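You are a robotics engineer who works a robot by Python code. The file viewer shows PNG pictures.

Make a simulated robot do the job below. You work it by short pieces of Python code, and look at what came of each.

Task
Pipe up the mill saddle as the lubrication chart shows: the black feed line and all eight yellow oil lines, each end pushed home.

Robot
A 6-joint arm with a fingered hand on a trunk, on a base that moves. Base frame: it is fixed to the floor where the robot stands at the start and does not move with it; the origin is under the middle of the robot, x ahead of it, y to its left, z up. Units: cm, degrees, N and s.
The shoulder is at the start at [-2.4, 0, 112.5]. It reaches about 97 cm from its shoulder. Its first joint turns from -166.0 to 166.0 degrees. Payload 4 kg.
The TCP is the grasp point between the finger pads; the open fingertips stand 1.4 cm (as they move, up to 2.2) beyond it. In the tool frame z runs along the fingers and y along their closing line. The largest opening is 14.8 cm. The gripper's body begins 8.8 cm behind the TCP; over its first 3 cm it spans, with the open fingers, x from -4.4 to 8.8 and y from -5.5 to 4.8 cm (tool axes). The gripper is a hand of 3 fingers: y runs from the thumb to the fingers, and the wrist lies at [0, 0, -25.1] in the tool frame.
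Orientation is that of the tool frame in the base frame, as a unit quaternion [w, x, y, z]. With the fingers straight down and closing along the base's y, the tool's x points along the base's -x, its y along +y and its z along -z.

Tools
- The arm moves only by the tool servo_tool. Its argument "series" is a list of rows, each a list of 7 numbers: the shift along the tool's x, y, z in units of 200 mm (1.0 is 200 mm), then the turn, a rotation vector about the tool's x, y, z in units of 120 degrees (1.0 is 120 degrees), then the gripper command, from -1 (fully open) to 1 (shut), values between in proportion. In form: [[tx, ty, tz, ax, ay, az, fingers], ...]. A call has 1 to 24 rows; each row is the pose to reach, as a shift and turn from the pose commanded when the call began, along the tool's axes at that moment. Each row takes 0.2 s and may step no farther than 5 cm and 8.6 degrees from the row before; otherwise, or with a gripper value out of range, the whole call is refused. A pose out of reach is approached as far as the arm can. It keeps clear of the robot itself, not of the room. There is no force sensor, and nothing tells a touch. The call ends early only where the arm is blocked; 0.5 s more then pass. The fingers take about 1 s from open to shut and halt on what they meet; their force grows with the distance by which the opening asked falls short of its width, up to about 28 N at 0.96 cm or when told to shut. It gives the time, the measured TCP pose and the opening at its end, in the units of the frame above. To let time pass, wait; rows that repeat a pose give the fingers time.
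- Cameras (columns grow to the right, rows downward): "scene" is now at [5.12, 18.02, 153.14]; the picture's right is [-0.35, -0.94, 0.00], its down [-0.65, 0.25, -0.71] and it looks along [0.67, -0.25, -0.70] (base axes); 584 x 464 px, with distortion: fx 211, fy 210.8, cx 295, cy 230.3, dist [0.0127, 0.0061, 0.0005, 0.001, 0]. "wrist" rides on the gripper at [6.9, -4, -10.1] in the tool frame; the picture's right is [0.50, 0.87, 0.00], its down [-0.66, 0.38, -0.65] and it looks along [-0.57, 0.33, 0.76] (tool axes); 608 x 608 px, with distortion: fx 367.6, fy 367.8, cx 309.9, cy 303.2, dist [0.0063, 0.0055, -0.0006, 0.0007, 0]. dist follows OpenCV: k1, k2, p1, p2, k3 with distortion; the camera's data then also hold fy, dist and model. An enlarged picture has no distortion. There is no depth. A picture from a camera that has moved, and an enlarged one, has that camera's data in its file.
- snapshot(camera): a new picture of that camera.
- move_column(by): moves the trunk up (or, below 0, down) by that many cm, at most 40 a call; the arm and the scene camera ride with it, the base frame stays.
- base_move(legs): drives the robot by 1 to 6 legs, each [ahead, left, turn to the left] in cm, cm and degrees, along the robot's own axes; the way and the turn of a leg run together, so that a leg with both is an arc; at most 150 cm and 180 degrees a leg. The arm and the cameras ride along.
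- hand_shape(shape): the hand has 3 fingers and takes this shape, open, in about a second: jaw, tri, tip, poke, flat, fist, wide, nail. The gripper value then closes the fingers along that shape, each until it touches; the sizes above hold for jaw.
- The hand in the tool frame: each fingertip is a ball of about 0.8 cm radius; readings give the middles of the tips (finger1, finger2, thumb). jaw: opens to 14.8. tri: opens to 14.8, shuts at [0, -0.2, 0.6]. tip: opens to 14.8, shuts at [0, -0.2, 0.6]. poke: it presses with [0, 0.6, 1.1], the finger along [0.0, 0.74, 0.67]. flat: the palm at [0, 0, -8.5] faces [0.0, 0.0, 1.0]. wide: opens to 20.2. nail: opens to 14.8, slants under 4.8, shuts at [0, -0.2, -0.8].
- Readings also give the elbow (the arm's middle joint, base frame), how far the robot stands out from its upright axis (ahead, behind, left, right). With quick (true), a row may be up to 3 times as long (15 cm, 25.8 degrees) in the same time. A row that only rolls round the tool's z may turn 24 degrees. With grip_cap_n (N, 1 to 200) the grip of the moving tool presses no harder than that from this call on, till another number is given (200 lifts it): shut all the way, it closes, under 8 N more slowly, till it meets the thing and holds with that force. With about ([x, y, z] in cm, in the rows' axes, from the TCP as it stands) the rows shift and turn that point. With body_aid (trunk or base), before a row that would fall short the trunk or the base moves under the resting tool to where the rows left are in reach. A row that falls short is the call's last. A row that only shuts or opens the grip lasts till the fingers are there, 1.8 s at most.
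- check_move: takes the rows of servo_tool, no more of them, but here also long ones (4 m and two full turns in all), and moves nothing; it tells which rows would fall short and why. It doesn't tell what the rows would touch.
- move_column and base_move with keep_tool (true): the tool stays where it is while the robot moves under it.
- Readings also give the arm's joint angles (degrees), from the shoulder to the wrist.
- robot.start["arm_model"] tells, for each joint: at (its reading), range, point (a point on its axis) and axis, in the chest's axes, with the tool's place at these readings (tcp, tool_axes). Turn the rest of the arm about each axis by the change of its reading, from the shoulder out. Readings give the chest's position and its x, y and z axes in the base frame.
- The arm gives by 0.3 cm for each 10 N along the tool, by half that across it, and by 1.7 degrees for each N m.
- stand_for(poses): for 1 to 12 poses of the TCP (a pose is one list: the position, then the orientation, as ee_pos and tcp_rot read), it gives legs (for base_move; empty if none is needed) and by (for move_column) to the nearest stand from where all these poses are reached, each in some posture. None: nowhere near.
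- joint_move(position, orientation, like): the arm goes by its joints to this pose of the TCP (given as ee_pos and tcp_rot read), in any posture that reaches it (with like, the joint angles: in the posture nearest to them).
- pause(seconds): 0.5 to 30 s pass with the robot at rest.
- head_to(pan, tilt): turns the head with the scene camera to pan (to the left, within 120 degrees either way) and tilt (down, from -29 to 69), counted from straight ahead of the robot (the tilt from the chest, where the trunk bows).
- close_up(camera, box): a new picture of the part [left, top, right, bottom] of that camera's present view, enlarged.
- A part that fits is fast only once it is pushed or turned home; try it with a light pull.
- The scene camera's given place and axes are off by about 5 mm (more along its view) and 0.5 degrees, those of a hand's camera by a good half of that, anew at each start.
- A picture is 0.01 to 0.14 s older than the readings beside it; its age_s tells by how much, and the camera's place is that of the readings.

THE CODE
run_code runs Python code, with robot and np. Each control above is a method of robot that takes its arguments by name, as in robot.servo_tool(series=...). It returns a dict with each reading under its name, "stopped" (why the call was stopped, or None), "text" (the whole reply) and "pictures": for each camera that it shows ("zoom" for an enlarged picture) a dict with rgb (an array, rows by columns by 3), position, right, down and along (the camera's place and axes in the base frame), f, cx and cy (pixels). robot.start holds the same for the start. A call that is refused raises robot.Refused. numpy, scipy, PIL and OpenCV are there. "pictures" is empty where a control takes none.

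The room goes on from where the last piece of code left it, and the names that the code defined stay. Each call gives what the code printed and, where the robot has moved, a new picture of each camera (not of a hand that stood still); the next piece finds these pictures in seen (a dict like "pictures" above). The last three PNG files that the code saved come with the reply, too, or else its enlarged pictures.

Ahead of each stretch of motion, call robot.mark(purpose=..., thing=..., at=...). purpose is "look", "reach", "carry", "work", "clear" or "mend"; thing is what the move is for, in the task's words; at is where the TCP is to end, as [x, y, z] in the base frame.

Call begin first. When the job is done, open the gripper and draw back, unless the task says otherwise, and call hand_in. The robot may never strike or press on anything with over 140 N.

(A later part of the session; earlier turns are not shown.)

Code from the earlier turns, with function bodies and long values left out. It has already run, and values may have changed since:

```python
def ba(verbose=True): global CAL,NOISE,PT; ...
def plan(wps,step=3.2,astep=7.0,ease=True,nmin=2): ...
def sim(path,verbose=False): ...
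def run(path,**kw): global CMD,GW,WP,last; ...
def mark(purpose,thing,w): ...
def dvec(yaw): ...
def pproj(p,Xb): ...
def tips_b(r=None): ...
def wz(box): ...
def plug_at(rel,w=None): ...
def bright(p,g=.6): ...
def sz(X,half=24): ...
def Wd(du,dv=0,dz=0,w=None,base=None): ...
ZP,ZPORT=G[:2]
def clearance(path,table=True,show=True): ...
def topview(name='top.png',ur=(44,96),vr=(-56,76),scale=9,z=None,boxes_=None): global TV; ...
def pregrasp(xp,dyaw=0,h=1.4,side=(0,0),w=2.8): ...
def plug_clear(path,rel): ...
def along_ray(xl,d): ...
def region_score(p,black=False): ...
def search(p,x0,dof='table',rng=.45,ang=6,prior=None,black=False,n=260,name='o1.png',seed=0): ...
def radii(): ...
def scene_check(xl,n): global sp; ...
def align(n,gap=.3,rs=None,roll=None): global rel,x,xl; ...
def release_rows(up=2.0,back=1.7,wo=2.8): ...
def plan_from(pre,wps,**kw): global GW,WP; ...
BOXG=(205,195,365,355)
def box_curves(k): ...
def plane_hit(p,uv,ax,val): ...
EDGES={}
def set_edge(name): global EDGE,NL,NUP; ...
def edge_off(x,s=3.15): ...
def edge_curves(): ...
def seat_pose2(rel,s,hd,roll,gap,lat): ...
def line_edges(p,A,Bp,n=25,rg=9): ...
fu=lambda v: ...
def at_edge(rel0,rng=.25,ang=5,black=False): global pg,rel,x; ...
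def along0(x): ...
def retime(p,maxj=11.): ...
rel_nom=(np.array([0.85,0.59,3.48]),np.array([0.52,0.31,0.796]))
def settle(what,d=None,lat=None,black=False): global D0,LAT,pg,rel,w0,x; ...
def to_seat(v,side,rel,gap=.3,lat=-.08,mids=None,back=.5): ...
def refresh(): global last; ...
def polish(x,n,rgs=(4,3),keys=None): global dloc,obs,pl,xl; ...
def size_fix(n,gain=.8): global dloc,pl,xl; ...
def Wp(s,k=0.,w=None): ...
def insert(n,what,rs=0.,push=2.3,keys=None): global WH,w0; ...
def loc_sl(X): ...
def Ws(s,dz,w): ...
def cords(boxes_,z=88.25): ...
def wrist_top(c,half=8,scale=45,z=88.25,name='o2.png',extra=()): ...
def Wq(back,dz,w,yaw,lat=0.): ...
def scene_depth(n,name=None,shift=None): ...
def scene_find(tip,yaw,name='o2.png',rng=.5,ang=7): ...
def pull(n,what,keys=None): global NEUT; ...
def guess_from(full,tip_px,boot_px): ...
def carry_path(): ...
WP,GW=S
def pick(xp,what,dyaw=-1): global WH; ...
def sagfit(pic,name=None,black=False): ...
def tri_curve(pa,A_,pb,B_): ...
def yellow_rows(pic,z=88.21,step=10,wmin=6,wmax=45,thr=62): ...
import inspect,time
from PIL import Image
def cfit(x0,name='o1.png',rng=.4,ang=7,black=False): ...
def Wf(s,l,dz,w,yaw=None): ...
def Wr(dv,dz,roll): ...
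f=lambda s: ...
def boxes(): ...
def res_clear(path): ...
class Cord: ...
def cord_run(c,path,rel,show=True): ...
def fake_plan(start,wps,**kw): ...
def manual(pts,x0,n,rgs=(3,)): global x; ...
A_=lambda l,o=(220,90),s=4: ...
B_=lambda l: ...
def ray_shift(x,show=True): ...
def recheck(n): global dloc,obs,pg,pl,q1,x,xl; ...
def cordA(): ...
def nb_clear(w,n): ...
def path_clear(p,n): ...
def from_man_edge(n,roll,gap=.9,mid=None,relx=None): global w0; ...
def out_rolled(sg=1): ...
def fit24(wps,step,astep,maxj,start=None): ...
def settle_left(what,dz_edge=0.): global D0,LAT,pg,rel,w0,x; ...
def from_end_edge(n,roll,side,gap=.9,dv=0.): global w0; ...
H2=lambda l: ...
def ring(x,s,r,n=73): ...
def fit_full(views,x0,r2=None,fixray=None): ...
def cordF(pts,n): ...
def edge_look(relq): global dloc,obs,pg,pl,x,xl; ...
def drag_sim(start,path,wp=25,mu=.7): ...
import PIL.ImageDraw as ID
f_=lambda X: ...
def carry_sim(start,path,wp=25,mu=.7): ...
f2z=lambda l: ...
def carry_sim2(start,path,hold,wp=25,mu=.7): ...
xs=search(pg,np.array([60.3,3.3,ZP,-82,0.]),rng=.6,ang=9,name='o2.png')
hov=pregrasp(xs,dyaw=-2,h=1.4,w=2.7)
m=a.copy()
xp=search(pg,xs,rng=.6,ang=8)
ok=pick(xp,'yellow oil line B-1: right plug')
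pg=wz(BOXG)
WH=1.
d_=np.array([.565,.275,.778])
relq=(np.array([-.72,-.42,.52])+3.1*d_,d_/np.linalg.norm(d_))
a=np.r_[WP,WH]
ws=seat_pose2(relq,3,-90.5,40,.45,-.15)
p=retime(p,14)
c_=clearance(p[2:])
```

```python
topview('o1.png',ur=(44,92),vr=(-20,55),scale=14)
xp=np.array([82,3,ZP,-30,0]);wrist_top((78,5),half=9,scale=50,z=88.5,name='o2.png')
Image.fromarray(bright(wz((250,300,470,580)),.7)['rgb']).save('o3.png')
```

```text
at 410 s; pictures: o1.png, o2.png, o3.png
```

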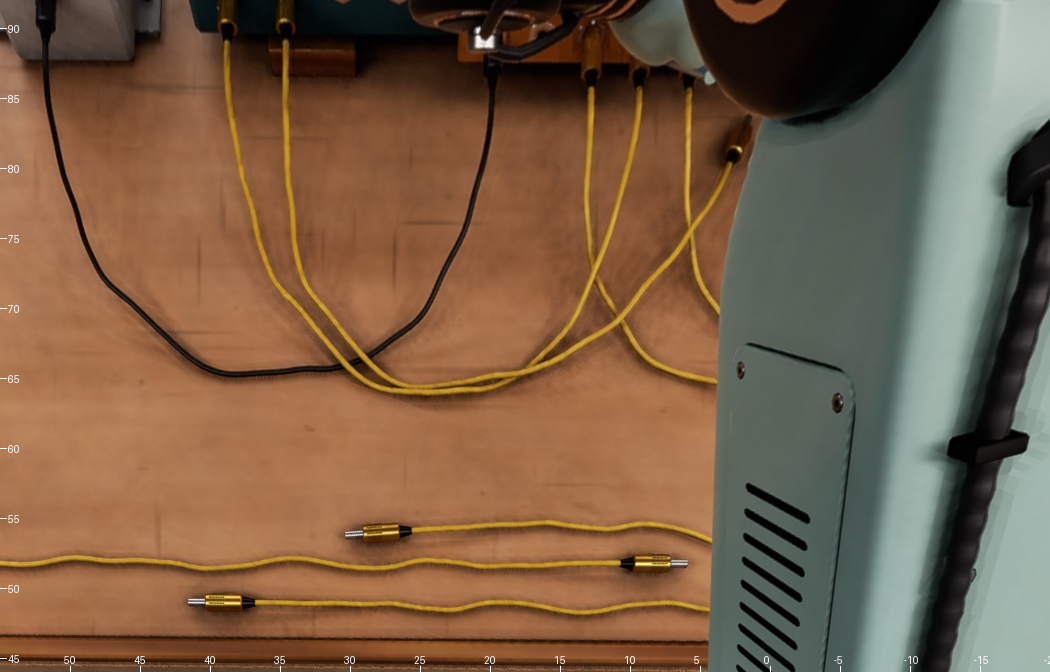

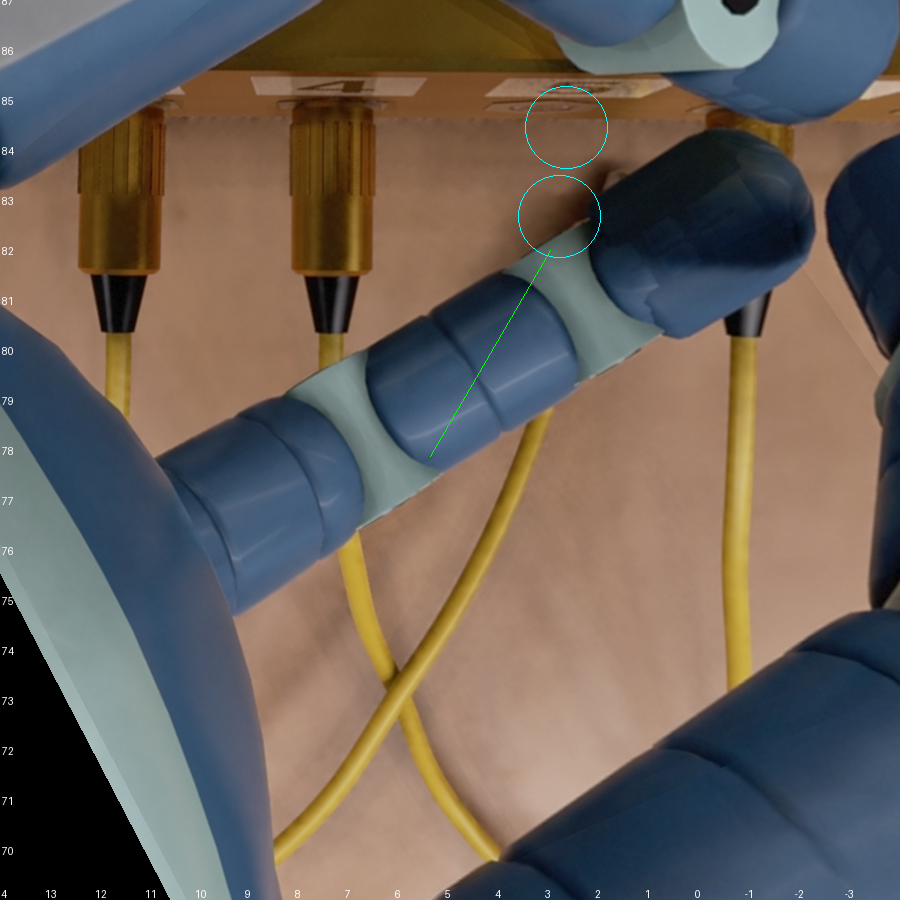

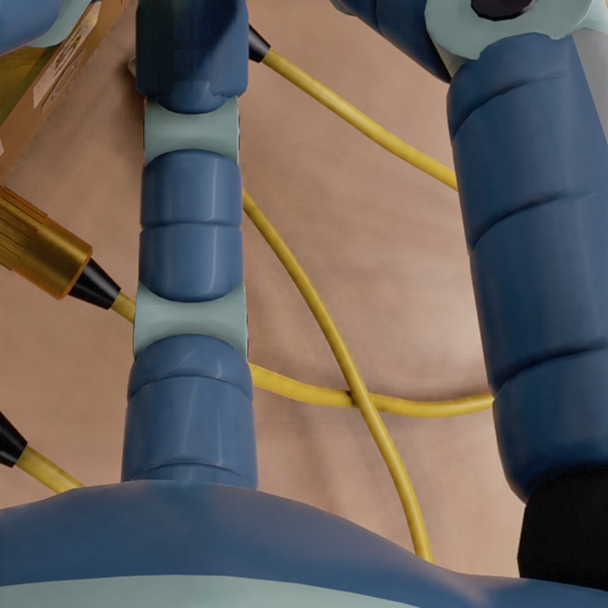

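```python
pw_=wz((250,300,470,580));print(pw_['rgb'].shape)
sp=sz(np.array([75,6.5,90]),20);Image.fromarray(bright(sp,.8)['rgb']).resize((1168,928),Image.BICUBIC).save('o1.png');Image.fromarray(bright(pw_,.7)['rgb']).save('o2.png')
PB2=[[61.5,3.1,88.63],[59.9,7.6,88.5],[58,12.5,88.25],[56.5,18,88.25],[56.5,25,88.25],[60,31,88.25],[66,33.5,88.4],[72,34,89.5],[78,34,92]]
set_edge('left');relq=(np.array([.97,.58,3.38]),np.array([.55,.31,.775])/np.linalg.norm([.55,.31,.775]));wsL=seat_pose2(relq,-2.15,0,-35,.42,-.05);st=np.array([60.4,6.1,88.63,-72,54,0,1.])
for m1,m2 in(([68,13,97,-48,54,0,1],[79,30,102,-10,52,-8,1]),([70,11,97,-48,54,0,1],[81,27,102.5,-15,52,-5,1])):
    pa=fake_plan(st,[st+[.6,0,3,2,0,0,0],m1,m2,wsL+[-3.8,-.8,1.3,0,0,9,0],wsL],step=2.7,astep=6.8);c=cordF(PB2,'B');c.step(st[:3]+[0,0,.1],dvec(-72));o_=cord_run(c,pa,relq);print(c.X[:,0].min().round(1))
```

```text
(608, 608, 3)
u v z yaw roll | Myaw Mpitch Ffwd Fleft Fup
[[ 60   6  89 -72   0   1  44 -29   3  38]
 [ 61   6  89 -72   0  10   2 -17 -17 -29]
 [ 61   6  92 -70   0   7 -16 -15  -6 -34]
 [ 62   7  94 -65   0   6 -26 -11  -3 -36]
 [ 64   9  95 -60   0   9 -30  -6  -2 -36]
 [ 66  10  96 -55   0  11 -33  -5  -2 -36]
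 [ 67  12  97 -50   0  13 -36  -5  -3 -37]
 [ 69  14  97 -45   0  14 -40  -5  -3 -38]
 [ 70  16  98 -40   0  15 -42  -5  -3 -38]
 [ 72  18  99 -34  -1  15 -45  -5  -2 -39]
 [ 73  20 100 -29  -2  15 -48  -5  -2 -40]
 [ 74  22 100 -24  -3  15 -51  -5  -2 -41]
 [ 75  24 101 -20  -4  14 -53  -5  -1 -41]
 [ 77  27 101 -15  -6  13 -56  -5   0 -42]
 [ 78  29 102 -12  -7  13 -58  -5   1 -43]
 [ 80  31 102  -9  -9  11 -60  -5   2 -44]
 [ 81  33 102  -6 -11  10 -63  -5   4 -44]
 [ 82  35 103  -4 -14   7 -65  -6   6 -45]
 [ 83  37 103  -2 -18   4 -67  -5   9 -45]
 [ 85  39 103  -1 -23  -2 -68  -6  12 -45]
 [ 87  40 103   0 -28  -8 -68  -6  17 -43]
 [ 89  41 102   0 -33 -13 -65  -7  20 -41]
 [ 90  41 102   0 -35 -14 -64  -7  21 -41]]
65.8
u v z yaw roll | Myaw Mpitch Ffwd Fleft Fup
[[ 60   6  89 -72   0   1  44 -29   3  38]
 [ 60   6  90 -72   0  10   2 -17 -17 -30]
 [ 61   6  92 -70   0   7 -17 -15  -6 -35]
 [ 63   7  94 -65   0   5 -26 -12  -2 -36]
 [ 65   8  95 -60   0   5 -31 -10  -2 -37]
 [ 67   9  96 -55   0   6 -35  -9  -1 -38]
 [ 69  10  97 -50   0   7 -38  -9  -2 -39]
 [ 71  12  98 -45   0   7 -41  -8  -2 -39]
 [ 73  14  99 -40   0   8 -45  -8  -2 -40]
 [ 74  16 100 -35  -1   9 -48  -7  -2 -41]
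 [ 76  18 100 -31  -1  10 -50  -7  -2 -41]
 [ 77  20 101 -27  -2  10 -53  -6  -1 -42]
 [ 78  22 102 -23  -3  11 -56  -6  -1 -43]
 [ 80  24 102 -19  -4  11 -58  -6  -1 -43]
 [ 81  27 102 -15  -5  12 -60  -6   0 -44]
 [ 82  29 103 -12  -7  11 -61  -6   1 -44]
 [ 83  32 103  -9  -9  10 -63  -6   2 -45]
 [ 83  34 103  -6 -13   8 -65  -6   5 -45]
 [ 84  37 103  -3 -17   5 -67  -5   8 -45]
 [ 85  39 103  -1 -22   0 -68  -5  11 -45]
 [ 87  40 103   0 -28  -7 -68  -6  16 -43]
 [ 89  41 102   0 -33 -12 -65  -7  20 -42]
 [ 90  41 102   0 -35 -14 -64  -7  21 -41]]
65.8
at 410 s; pictures: o1.png, o2.png
```

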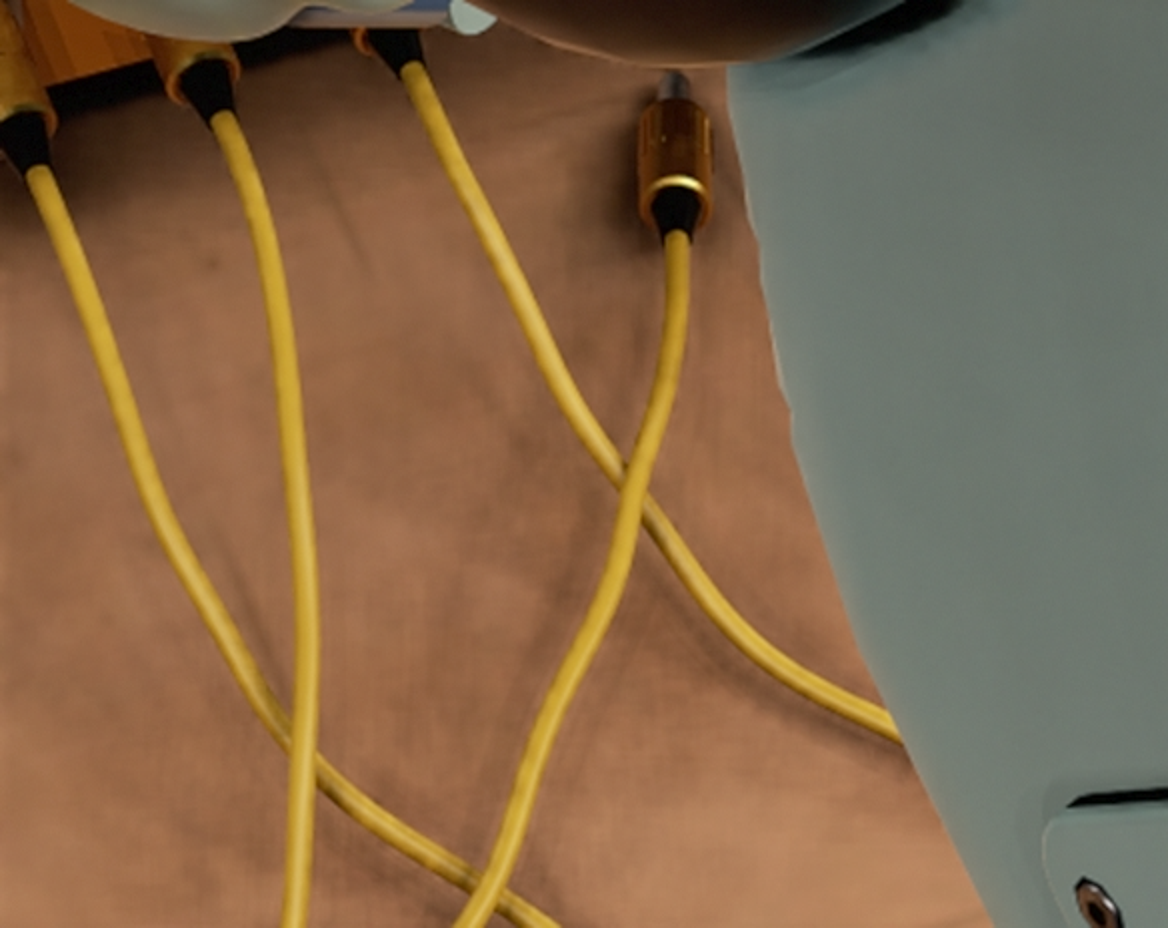

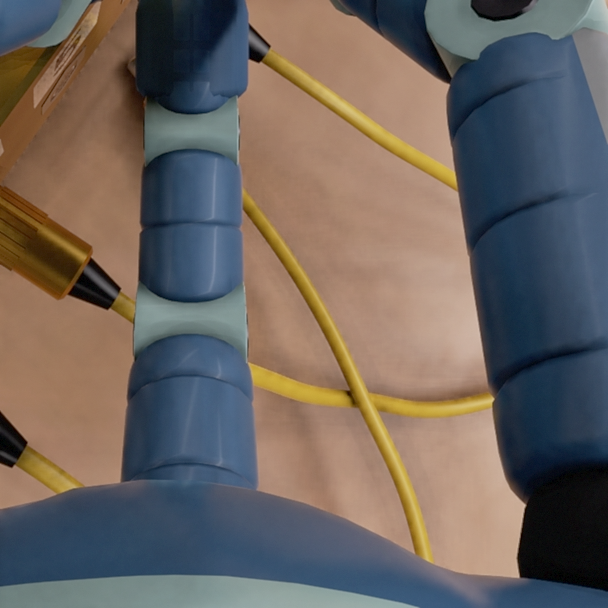

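```python
polyB=[(a/2,b/2) for a,b in[(678,235),(678,300),(665,390),(635,490),(615,590),(570,680),(535,770),(510,850),(485,900),(465,925)]]
CB=tri_curve(pw_,[(250,205),(290,262),(325,325),(360,400),(385,450),(408,500),(422,555)],sp,polyB);print(CB.round(2))
poly4=[(a/2,b/2) for a,b in[(412,70),(480,220),(560,385),(620,475),(670,540),(730,625),(810,690),(895,727)]]
print(tri_curve(pw_,[(122,305),(260,377),(310,393),(350,398),(420,408),(485,402)],sp,poly4).round(2))
print([plane_hit(sp,(675/2,75/2),2,88.35).round(2),plane_hit(pw_,(133,62),2,88.35).round(2)])
x0=np.r_[83.5,1.7,88.35,-20,-22];s3=sz(np.array([81.5,2.4,89.2]),7);x=search(s3,x0,'free',rng=.3,ang=6,name='o1.png')
```

```text
[[78.73  3.61 90.28  0.  ]
 [77.14  4.32 90.47  0.  ]
 [75.63  5.17 90.55  0.01]
 [74.1   6.25 90.74  0.  ]
 [73.08  6.91 90.84  0.  ]
 [72.04  7.57 90.74  0.01]
 [71.22  8.41 90.71  0.01]]
[[80.6   7.5  93.52  0.  ]
 [76.86  7.12 91.85  0.01]
 [75.34  6.76 90.9   0.  ]
 [74.1   6.29 90.12  0.  ]
 [71.83  5.43 88.99  0.01]
 [70.09  4.3  88.69  0.01]]
[array([83.73,  1.45, 88.35]), array([83.49,  1.56, 88.35])]
plug [ 83.33   1.68  88.61 -22.94 -14.47] score 1.19 1.22 res 0.31
at 410 s; pictures: o1.png
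```

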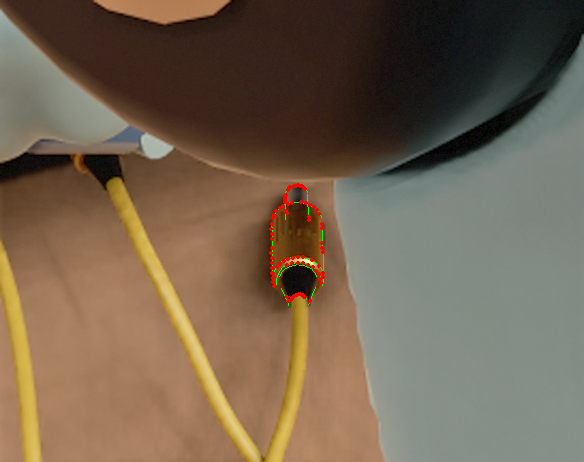

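```python
wc=np.array([71.95,7.7,90.13,-38,54,0,2.4]);hv=wc+[0,0,2.4,0,0,0,0];a=np.r_[WP,GW];m1=a.copy();m1[:3]+=[-2.5,0,1.3];m1[5]=33;m1[6]=1.5;m2=hv+[1.5,-1,3.5,-12,0,6,0]
p=plan([m1,m2,hv],step=3,astep=7.5);print(sim(p),sim([wc]));clearance(p[1:]);path_clear(p,'5')
mark('mend','yellow oil line B-1: take the dropped plug out by its cord',hv);run(p,grip_cap_n=5);time.sleep(.4)
pw_=wz((200,100,450,350));im=Image.fromarray(bright(pw_,.8)['rgb']);dr=ID.Draw(im)
for q in pproj(pw_,CB[:,:3]): dr.ellipse([q[0]-3,q[1]-3,q[0]+3,q[1]+3],outline='cyan')
im.save('o1.png');print(tips_b())
```

```text
{'n': 12, 'err': np.float64(0.0), 'maxstep': np.float64(8.3), 'j6': (-62, -50), 'j4': 134, 'end': array([-19.,  27.,   0., 134.,  65., -51.,  46.])} {'n': 1, 'err': np.float64(0.0), 'maxstep': np.float64(38.2), 'j6': (-52, -52), 'j4': 134, 'end': array([-19.,  31.,   0., 134.,  62., -52.,  50.])}
clear {}
neighbours {'3cord': (0.48, 'th', 11)}
t 413.0 pinch [72.    7.58 92.45] err [ 0.05 -0.12 -0.08] rot [ 0.14 -0.09  0.11] w 2.33 [[1.69, 1.01, 0.59], [-1.72, 1.06, 0.56], [0.03, -2.05, 0.64]] q [-18.7, 26.9, 0.0, 134.6, 64.8, -50.6, 46.1]
[[73.326  6.503 94.735]
 [70.878  6.201 92.379]
 [73.103  8.991 92.311]]
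at 413 s; pictures: scene, wrist, o1.png
```

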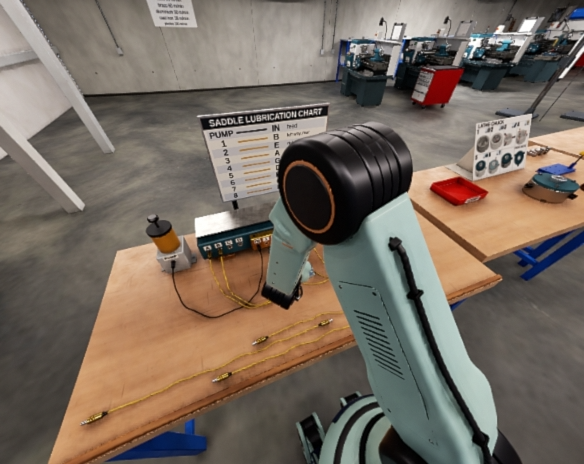

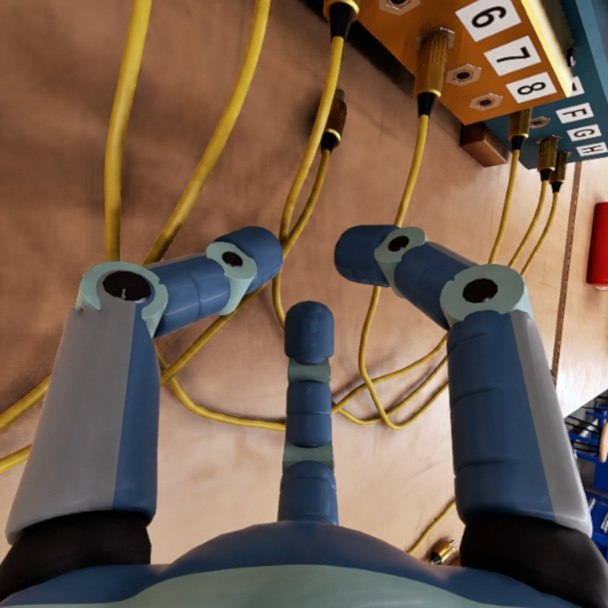

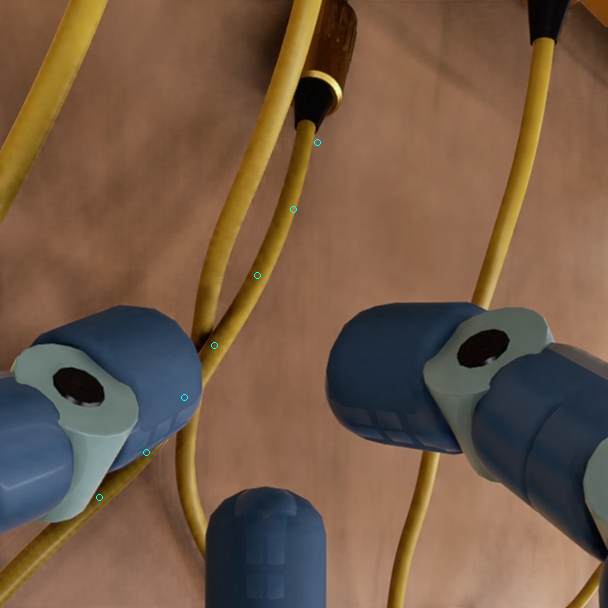

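```python
w0=wc+[0,.1,.0,0,0,0,0]
run([Wd(0,0,1.7,w=2.4),Wd(0,0,.7,w=2.3),Wd(0,0,.1,w=2.1),Wd(0,0,0,w=.2),Wd(0,0,0,w=.2)],grip_cap_n=7);print(radii(),tips_b());time.sleep(.2)
pg=wz((200,100,450,400));Image.fromarray(bright(pg,.7)['rgb']).save('o1.png')
```

```text
t 414.5 pinch [71.99  7.62 90.18] err [ 0.04 -0.18  0.05] rot [ 0.07 -0.02 -0.07] w 0.0 [[0.86, 0.46, 0.59], [-0.94, 0.46, 0.64], [0.02, -0.88, 0.72]] q [-18.6, 31.1, 0.0, 133.7, 62.4, -52.0, 50.0]
[0.98 1.05 0.88] [[72.898  6.951 91.661]
 [71.654  6.784 90.37 ]
 [72.791  7.977 90.456]]
at 415 s; pictures: scene, wrist, o1.png
```

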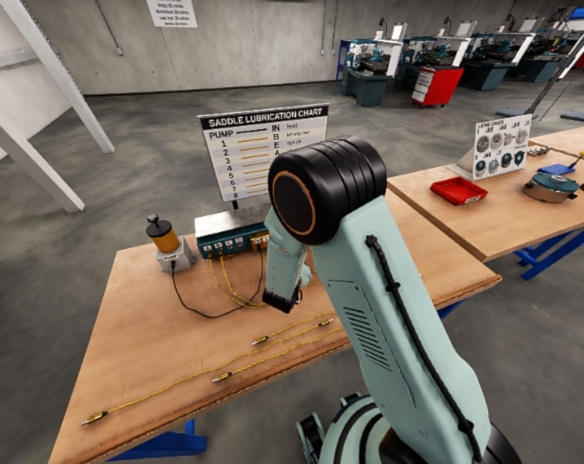

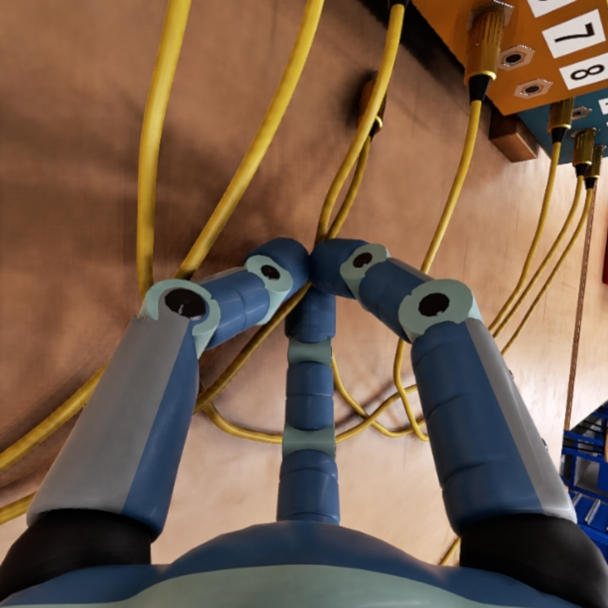

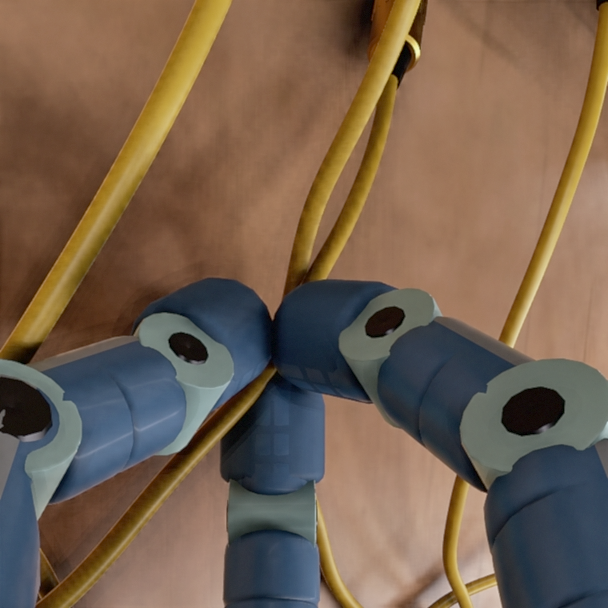

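```python
wps=[[69.2,9.8,91.6,-38,56,0,.2],[67.5,11,96.5,-45,62,0,.2],[61.5,15,96.5,-64,62,0,.2],[57.6,16.3,93.5,-76,58,0,.2]]
p=plan(wps,step=1.9,astep=6);p[:,6]=.2;print(sim(p));mark('mend','yellow oil line B-1: lay the plug on free bench',[57.4,16.5,89.8,-77,54,0,.2]);run(p,grip_cap_n=7);print(radii());time.sleep(.4)
xp=np.array([61.5,3.5,ZP,-72,0]);wrist_top((60,9),half=10,scale=45,z=88.6,name='o2.png')
```

```text
{'n': 13, 'err': np.float64(0.0), 'maxstep': np.float64(8.6), 'j6': (-73, -53), 'j4': 138, 'end': array([-43.,  33.,   0., 123., 124., -72.,  46.])}
t 417.9 pinch [57.88 16.23 93.29] err [ 0.28 -0.07 -0.21] rot [-0.24  0.07  0.46] w 0.0 [[0.33, 0.31, 0.56], [-0.79, 0.6, 0.78], [0.02, -0.61, 0.87]] q [-43.2, 33.3, 0.0, 123.5, 123.7, -71.8, 46.2]
[0.45 0.99 0.61]
at 418 s; pictures: scene, wrist, o2.png
```

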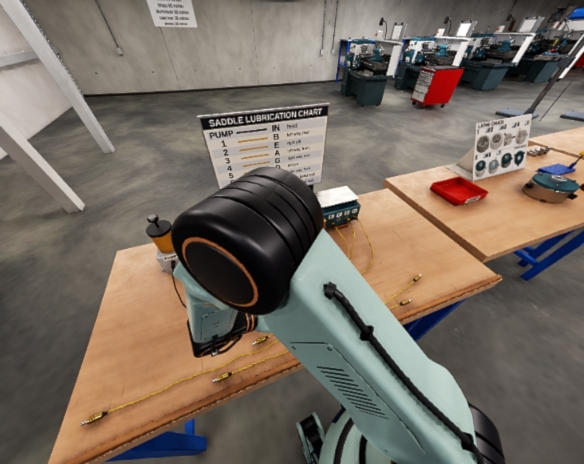

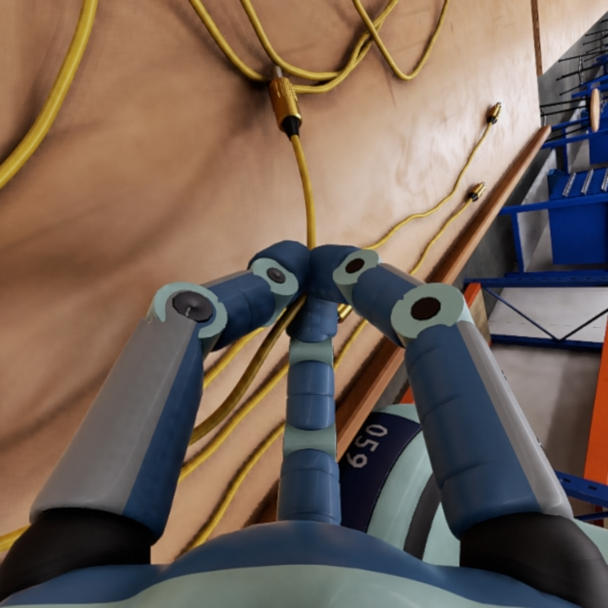

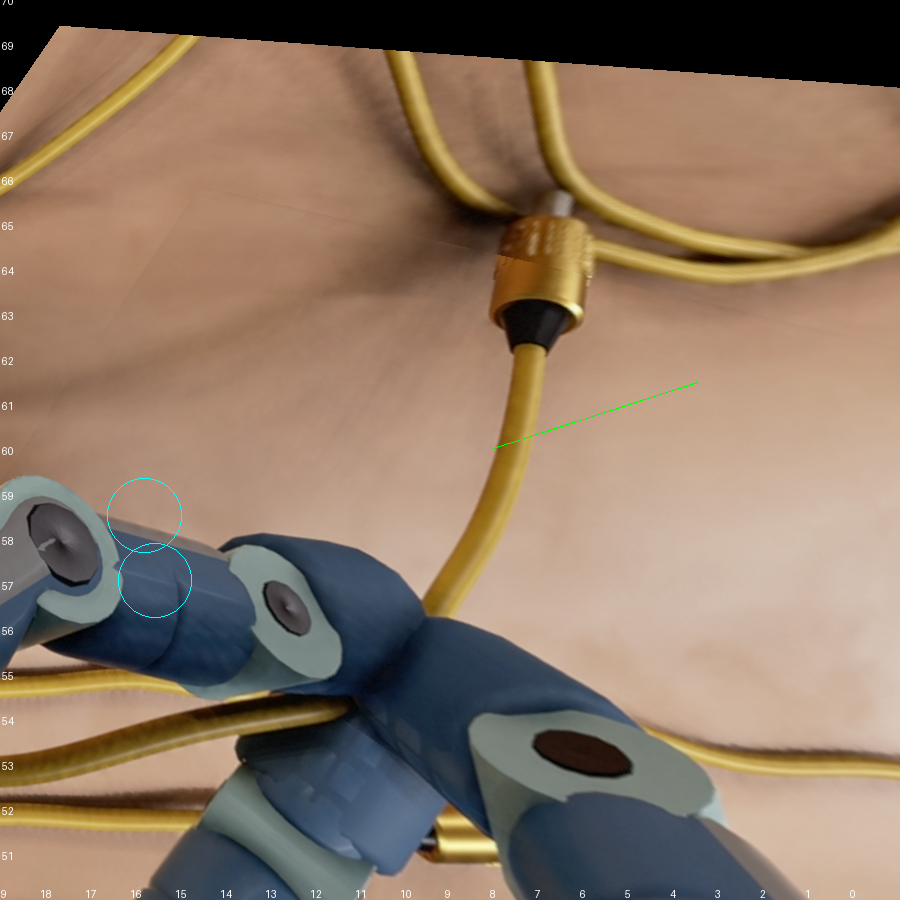

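```python
import inspect
G=globals()
from PIL import Image
a=robot.snapshot(camera='scene')['pictures']['scene'];b=robot.snapshot(camera='wrist')['pictures']['wrist']
Image.fromarray(a['rgb']).resize((1168,928)).save('a.png');Image.fromarray(b['rgb']).resize((912,912)).save('b.png')
```

```text
at 418 s; pictures: a.png, b.png
```

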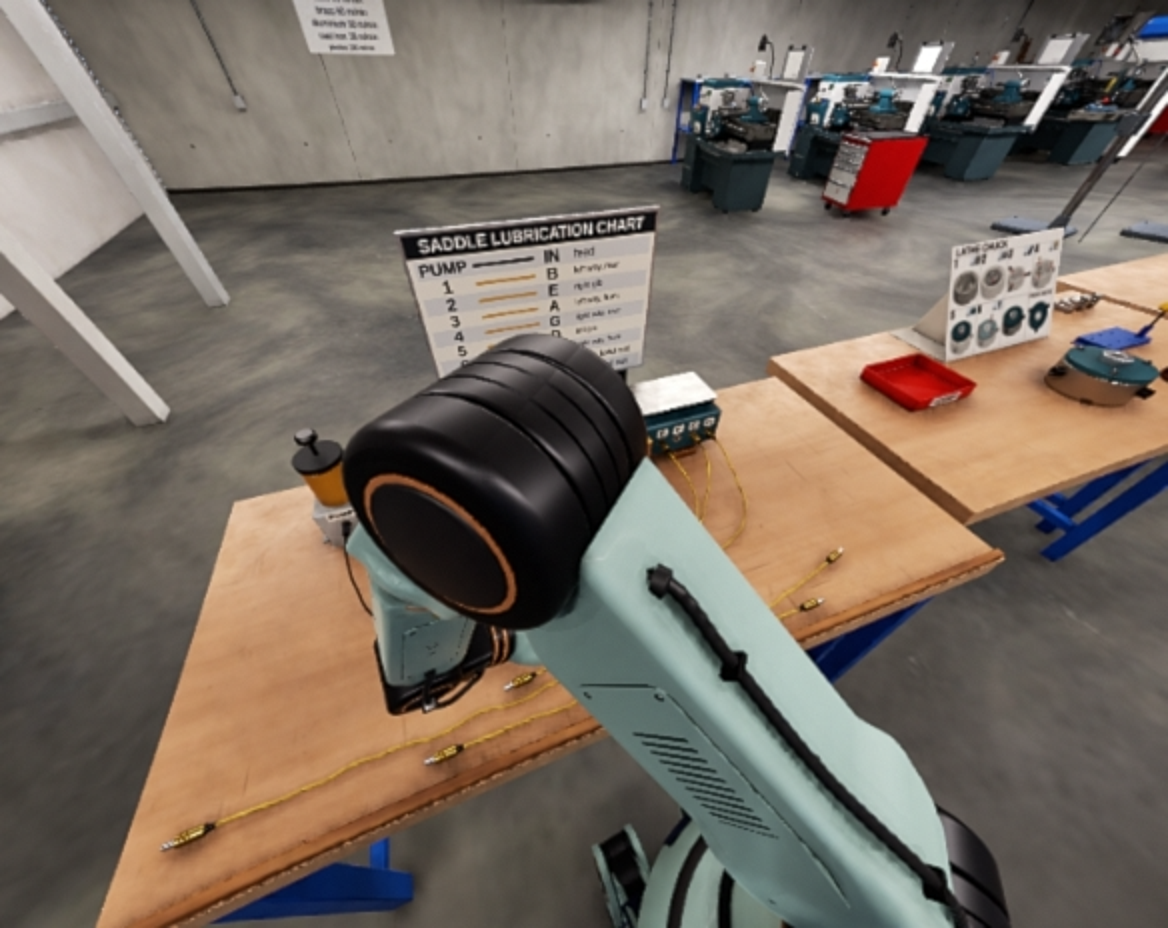

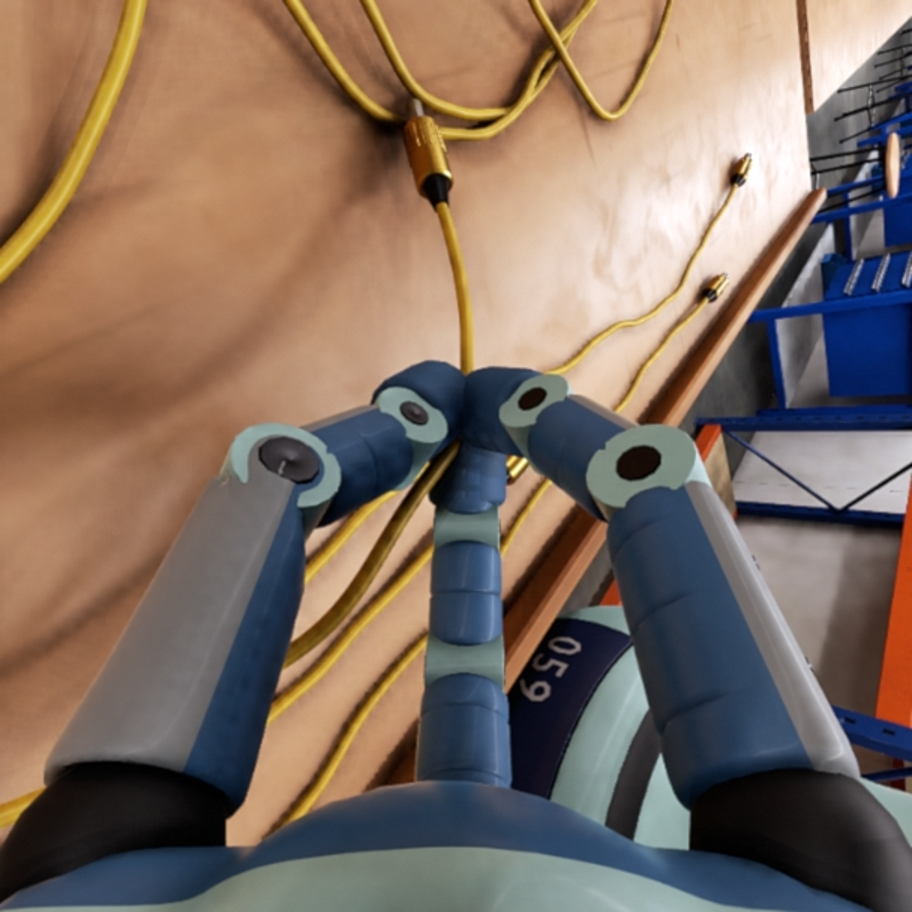

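```python
import re
GG=globals()
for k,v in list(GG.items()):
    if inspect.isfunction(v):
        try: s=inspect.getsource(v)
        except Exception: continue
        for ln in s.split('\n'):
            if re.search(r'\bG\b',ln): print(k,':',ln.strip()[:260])
print({k:np.round(v,4).tolist() for k,v in PT.items()})
print(repr(EDGES['man']['d'].tolist()),EDGES['left']['d'].tolist())
```

```text
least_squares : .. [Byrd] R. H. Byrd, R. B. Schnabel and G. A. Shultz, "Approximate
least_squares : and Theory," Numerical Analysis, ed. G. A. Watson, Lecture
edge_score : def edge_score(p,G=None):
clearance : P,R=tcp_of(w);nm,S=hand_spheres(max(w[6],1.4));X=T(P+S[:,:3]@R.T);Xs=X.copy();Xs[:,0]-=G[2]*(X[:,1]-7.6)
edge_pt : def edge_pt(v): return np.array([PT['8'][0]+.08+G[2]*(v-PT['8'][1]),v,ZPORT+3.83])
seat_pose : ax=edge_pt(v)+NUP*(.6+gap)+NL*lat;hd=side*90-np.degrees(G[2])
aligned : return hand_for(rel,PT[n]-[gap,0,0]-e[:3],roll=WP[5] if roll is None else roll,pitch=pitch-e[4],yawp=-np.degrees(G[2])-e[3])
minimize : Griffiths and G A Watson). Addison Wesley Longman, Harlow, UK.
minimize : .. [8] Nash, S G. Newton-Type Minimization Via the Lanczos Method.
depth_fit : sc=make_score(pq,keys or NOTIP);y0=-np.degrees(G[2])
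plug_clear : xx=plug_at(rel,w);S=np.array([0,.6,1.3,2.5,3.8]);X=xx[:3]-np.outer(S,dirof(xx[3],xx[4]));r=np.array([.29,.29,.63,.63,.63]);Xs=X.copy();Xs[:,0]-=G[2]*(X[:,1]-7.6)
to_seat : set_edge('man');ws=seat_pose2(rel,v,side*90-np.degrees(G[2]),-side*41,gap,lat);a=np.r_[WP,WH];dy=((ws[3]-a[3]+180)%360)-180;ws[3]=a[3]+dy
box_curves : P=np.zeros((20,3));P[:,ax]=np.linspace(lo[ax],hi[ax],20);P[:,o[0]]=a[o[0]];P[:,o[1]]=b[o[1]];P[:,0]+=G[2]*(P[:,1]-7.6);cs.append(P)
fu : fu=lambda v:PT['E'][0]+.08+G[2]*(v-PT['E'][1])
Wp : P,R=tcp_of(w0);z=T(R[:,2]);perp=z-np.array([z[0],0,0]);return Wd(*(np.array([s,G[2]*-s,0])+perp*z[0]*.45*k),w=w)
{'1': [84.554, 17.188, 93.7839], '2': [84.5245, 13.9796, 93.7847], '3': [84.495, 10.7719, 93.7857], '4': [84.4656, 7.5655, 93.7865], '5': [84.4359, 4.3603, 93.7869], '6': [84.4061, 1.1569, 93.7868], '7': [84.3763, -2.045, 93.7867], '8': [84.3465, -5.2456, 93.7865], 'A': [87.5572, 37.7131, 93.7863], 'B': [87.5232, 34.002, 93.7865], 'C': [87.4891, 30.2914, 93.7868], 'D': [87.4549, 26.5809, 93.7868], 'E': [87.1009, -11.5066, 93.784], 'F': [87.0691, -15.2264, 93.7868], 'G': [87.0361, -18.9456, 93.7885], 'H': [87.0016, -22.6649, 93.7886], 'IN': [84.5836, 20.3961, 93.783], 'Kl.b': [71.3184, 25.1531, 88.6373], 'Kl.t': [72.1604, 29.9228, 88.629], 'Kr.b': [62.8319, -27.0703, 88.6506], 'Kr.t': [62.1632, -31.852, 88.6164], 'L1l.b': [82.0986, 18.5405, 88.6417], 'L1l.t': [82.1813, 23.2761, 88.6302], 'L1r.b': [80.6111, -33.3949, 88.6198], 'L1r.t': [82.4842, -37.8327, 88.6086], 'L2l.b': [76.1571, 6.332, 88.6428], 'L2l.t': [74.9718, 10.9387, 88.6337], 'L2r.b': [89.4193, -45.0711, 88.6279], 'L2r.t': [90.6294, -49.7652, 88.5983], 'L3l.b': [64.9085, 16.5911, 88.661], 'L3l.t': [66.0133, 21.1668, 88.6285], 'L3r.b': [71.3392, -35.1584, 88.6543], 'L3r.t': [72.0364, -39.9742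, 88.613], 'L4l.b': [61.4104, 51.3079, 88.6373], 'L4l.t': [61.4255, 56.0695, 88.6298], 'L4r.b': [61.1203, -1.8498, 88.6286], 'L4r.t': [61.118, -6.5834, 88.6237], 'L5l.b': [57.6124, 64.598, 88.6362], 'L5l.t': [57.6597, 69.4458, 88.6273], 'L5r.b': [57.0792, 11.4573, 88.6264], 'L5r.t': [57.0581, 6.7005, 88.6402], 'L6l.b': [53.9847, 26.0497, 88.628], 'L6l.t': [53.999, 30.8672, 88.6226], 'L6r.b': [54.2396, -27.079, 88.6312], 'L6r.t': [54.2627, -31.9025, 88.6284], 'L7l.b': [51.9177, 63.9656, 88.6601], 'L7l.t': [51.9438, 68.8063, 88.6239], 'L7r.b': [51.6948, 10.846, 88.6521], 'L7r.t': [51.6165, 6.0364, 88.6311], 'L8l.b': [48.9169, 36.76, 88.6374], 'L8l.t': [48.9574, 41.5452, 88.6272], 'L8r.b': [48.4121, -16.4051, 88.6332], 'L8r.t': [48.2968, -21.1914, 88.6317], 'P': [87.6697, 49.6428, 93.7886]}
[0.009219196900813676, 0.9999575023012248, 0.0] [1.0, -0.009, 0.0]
at 418 s; pictures: none, as the robot has not moved
```

```python
G=np.array([np.nan,np.nan,0.009219196900813676/0.9999575023012248])
wps=[[57.6,15.8,96.2,-76,58,0,.2],[56.6,14.8,98.6,-78,58,0,.2]]
p=plan(wps,step=2.0);p[:,6]=.2;print(sim(p));clearance(p)
mark('mend','yellow line 1-B: lift its plug clear of the other lines',p[-1]);run(p,grip_cap_n=7);time.sleep(.8)
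b=robot.snapshot(camera='wrist')['pictures']['wrist'];Image.fromarray(b['rgb']).resize((912,912)).save('b.png')
```

```text
{'n': 5, 'err': np.float64(0.0), 'maxstep': np.float64(2.6), 'j6': (-76, -72), 'j4': 126, 'end': array([-43.,  25.,   0., 126., 127., -76.,  42.])}
clear {}
t 419.2 pinch [56.8  14.85 98.64] err [0.2  0.05 0.04] rot [ 0.11 -0.04 -0.2 ] w 0.0 [[0.33, 0.31, 0.56], [-0.79, 0.6, 0.78], [0.02, -0.61, 0.87]] q [-42.7, 24.4, 0.0, 126.2, 126.8, -75.4, 41.6]
at 419 s; pictures: scene, wrist, b.png
```

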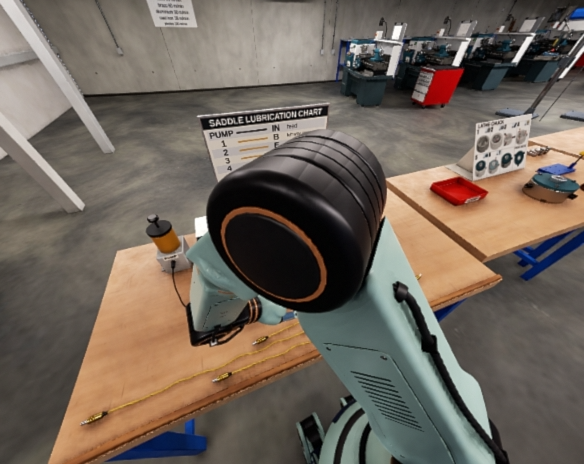

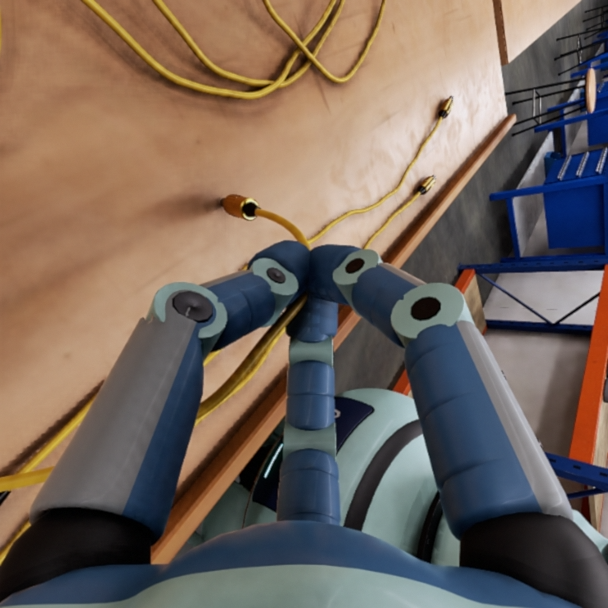

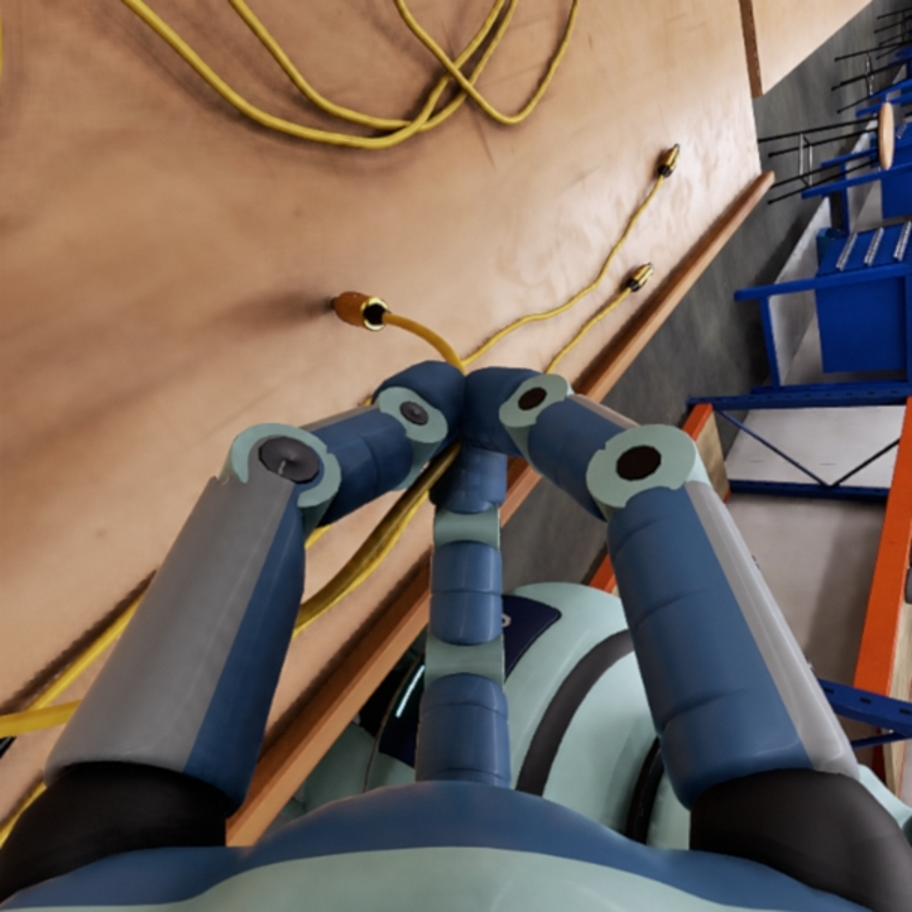

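```python
pf=wz((0,0,608,608));print(pf['rgb'].shape)
k=pf['rgb'].shape[1]/912
for nm,uv in dict(tip=(333,303),loop2=(370,145),loop2b=(250,115),loop2c=(160,35),loop4=(380,125),loop6=(512,120),L6a=(490,345),L6b=(580,295),L6c=(630,215),L6t=(676,147)).items():
    print(nm,plane_hit(pf,np.array(uv)*k,2,88.25).round(1))
pz=wz((190,150,330,290));Image.fromarray(bright(pz)['rgb']).save('o1.png')
```

```text
(608, 608, 3)
tip [59.   8.2 88.2]
loop2 [63.8  2.3 88.2]
loop2b [66.3  7.4 88.2]
loop2c [69.2  9.2 88.2]
loop4 [64.4  1.2 88.2]
loop6 [62.1 -9.1 88.2]
L6a [52.4  0.1 88.2]
L6b [ 50.6 -10.2  88.2]
L6c [ 52.5 -20.4  88.2]
L6t [ 54.3 -32.   88.2]
at 419 s; pictures: o1.png
```

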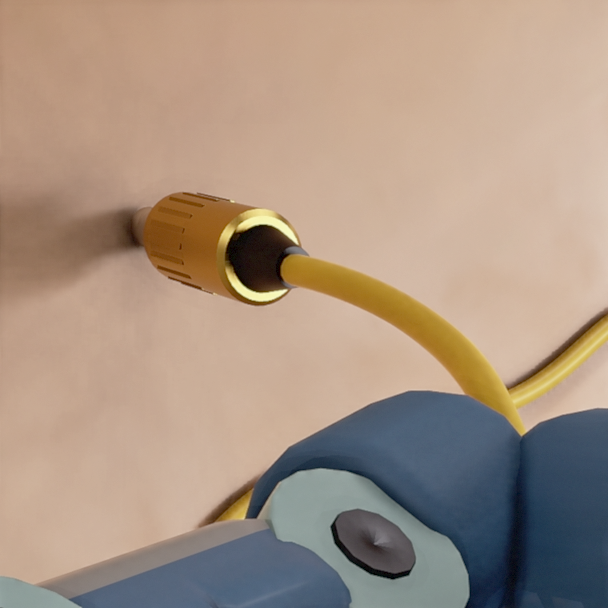

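```python
wps=[[57.3,17.6,95.6,-79,58,0,.2],[57.7,20.1,92.2,-81,57,0,.2],[57.8,20.9,90.0,-82,56,0,.2]]
p=plan(wps,step=2.3);p[:,6]=.2;print(sim(p));clearance(p)
mark('mend','yellow line 1-B: lay its plug flat on the bench',p[-1]);run(p,grip_cap_n=7);time.sleep(.6)
pf=wz((0,0,608,608));Image.fromarray(pf['rgb']).resize((912,912)).save('b.png')
```

```text
{'n': 7, 'err': np.float64(0.0), 'maxstep': np.float64(3.2), 'j6': (-76, -74), 'j4': 125, 'end': array([-45.,  41.,   0., 113., 132., -74.,  46.])}
clear {'table': (1.28, 'f2', 6)}
t 420.9 pinch [58.   20.9  89.82] err [ 0.2   0.   -0.18] rot [-0.07 -0.05  0.06] w 0.0 [[0.33, 0.31, 0.56], [-0.75, 0.52, 0.69], [0.02, -0.61, 0.87]] q [-45.0, 40.6, 0.0, 113.0, 131.7, -73.4, 45.8]
at 421 s; pictures: scene, wrist, b.png
```

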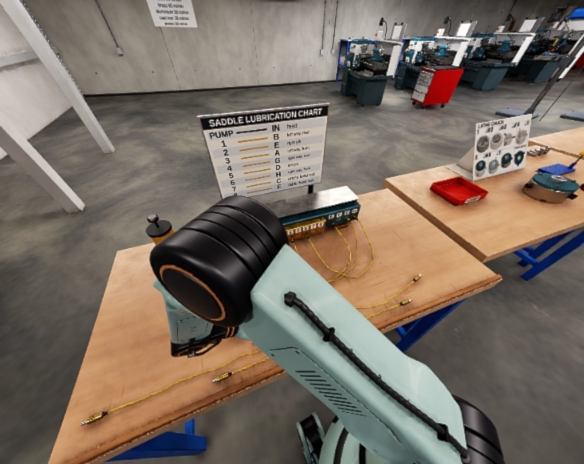

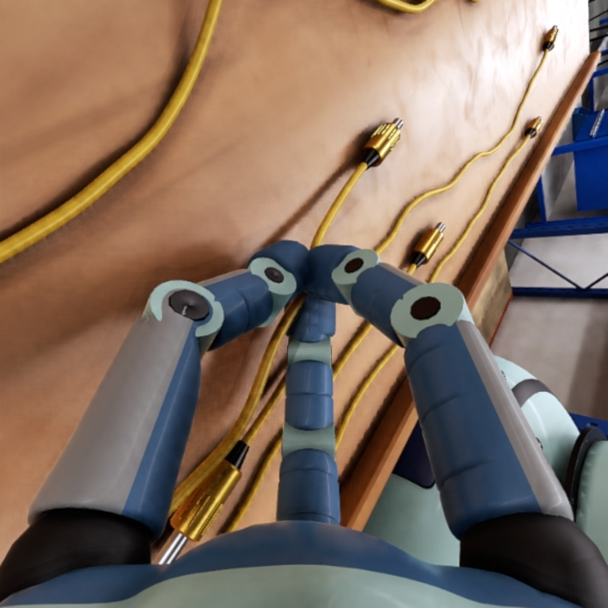

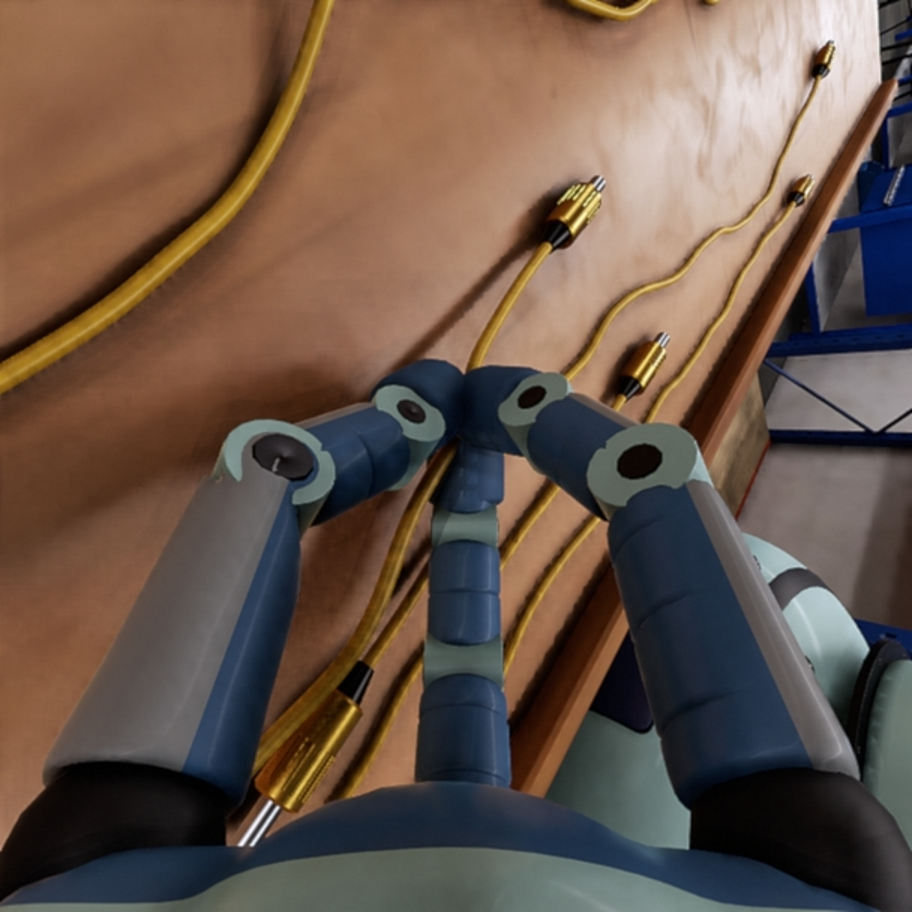

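```python
k=608/912
tip=plane_hit(pf,np.array((600,180))*k,2,ZP);bo=plane_hit(pf,np.array((549,246))*k,2,ZP);print(tip.round(2),bo.round(2),np.degrees(np.arctan2(*(tip-bo)[[1,0]])))
for nm,uv in dict(L6a=(575,372),L6b=(620,305),L6c=(700,250),c3a=(320,0),c3b=(230,200),c3c=(100,315),c3d=(0,375),own1=(400,570),own2=(340,675),own3=(270,745)).items():
    print(nm,plane_hit(pf,np.array(uv)*k,2,88.25).round(1))
xs=search(wz((330,90,440,200)),np.r_[tip,np.degrees(np.arctan2(*(tip-bo)[[1,0]])),0])
```

```text
[59.46  7.33 88.63] [58.95 11.78 88.63] -83.38843325389541
L6a [54.2 12.5 88.2]
L6b [54.6  8.  88.2]
L6c [52.7 -0.8 88.2]
c3a [67.3 16.2 88.2]
c3b [64.6 21.2 88.2]
c3c [64.  24.8 88.2]
c3d [64.  26.7 88.2]
own1 [54.7 23.  88.2]
own2 [54.1 26.1 88.2]
own3 [54.5 28.2 88.2]
plug [ 59.47   7.23  88.63 -84.18  -0.  ] score 1.04 1.03 res 0.55
at 421 s; pictures: o1.png
```

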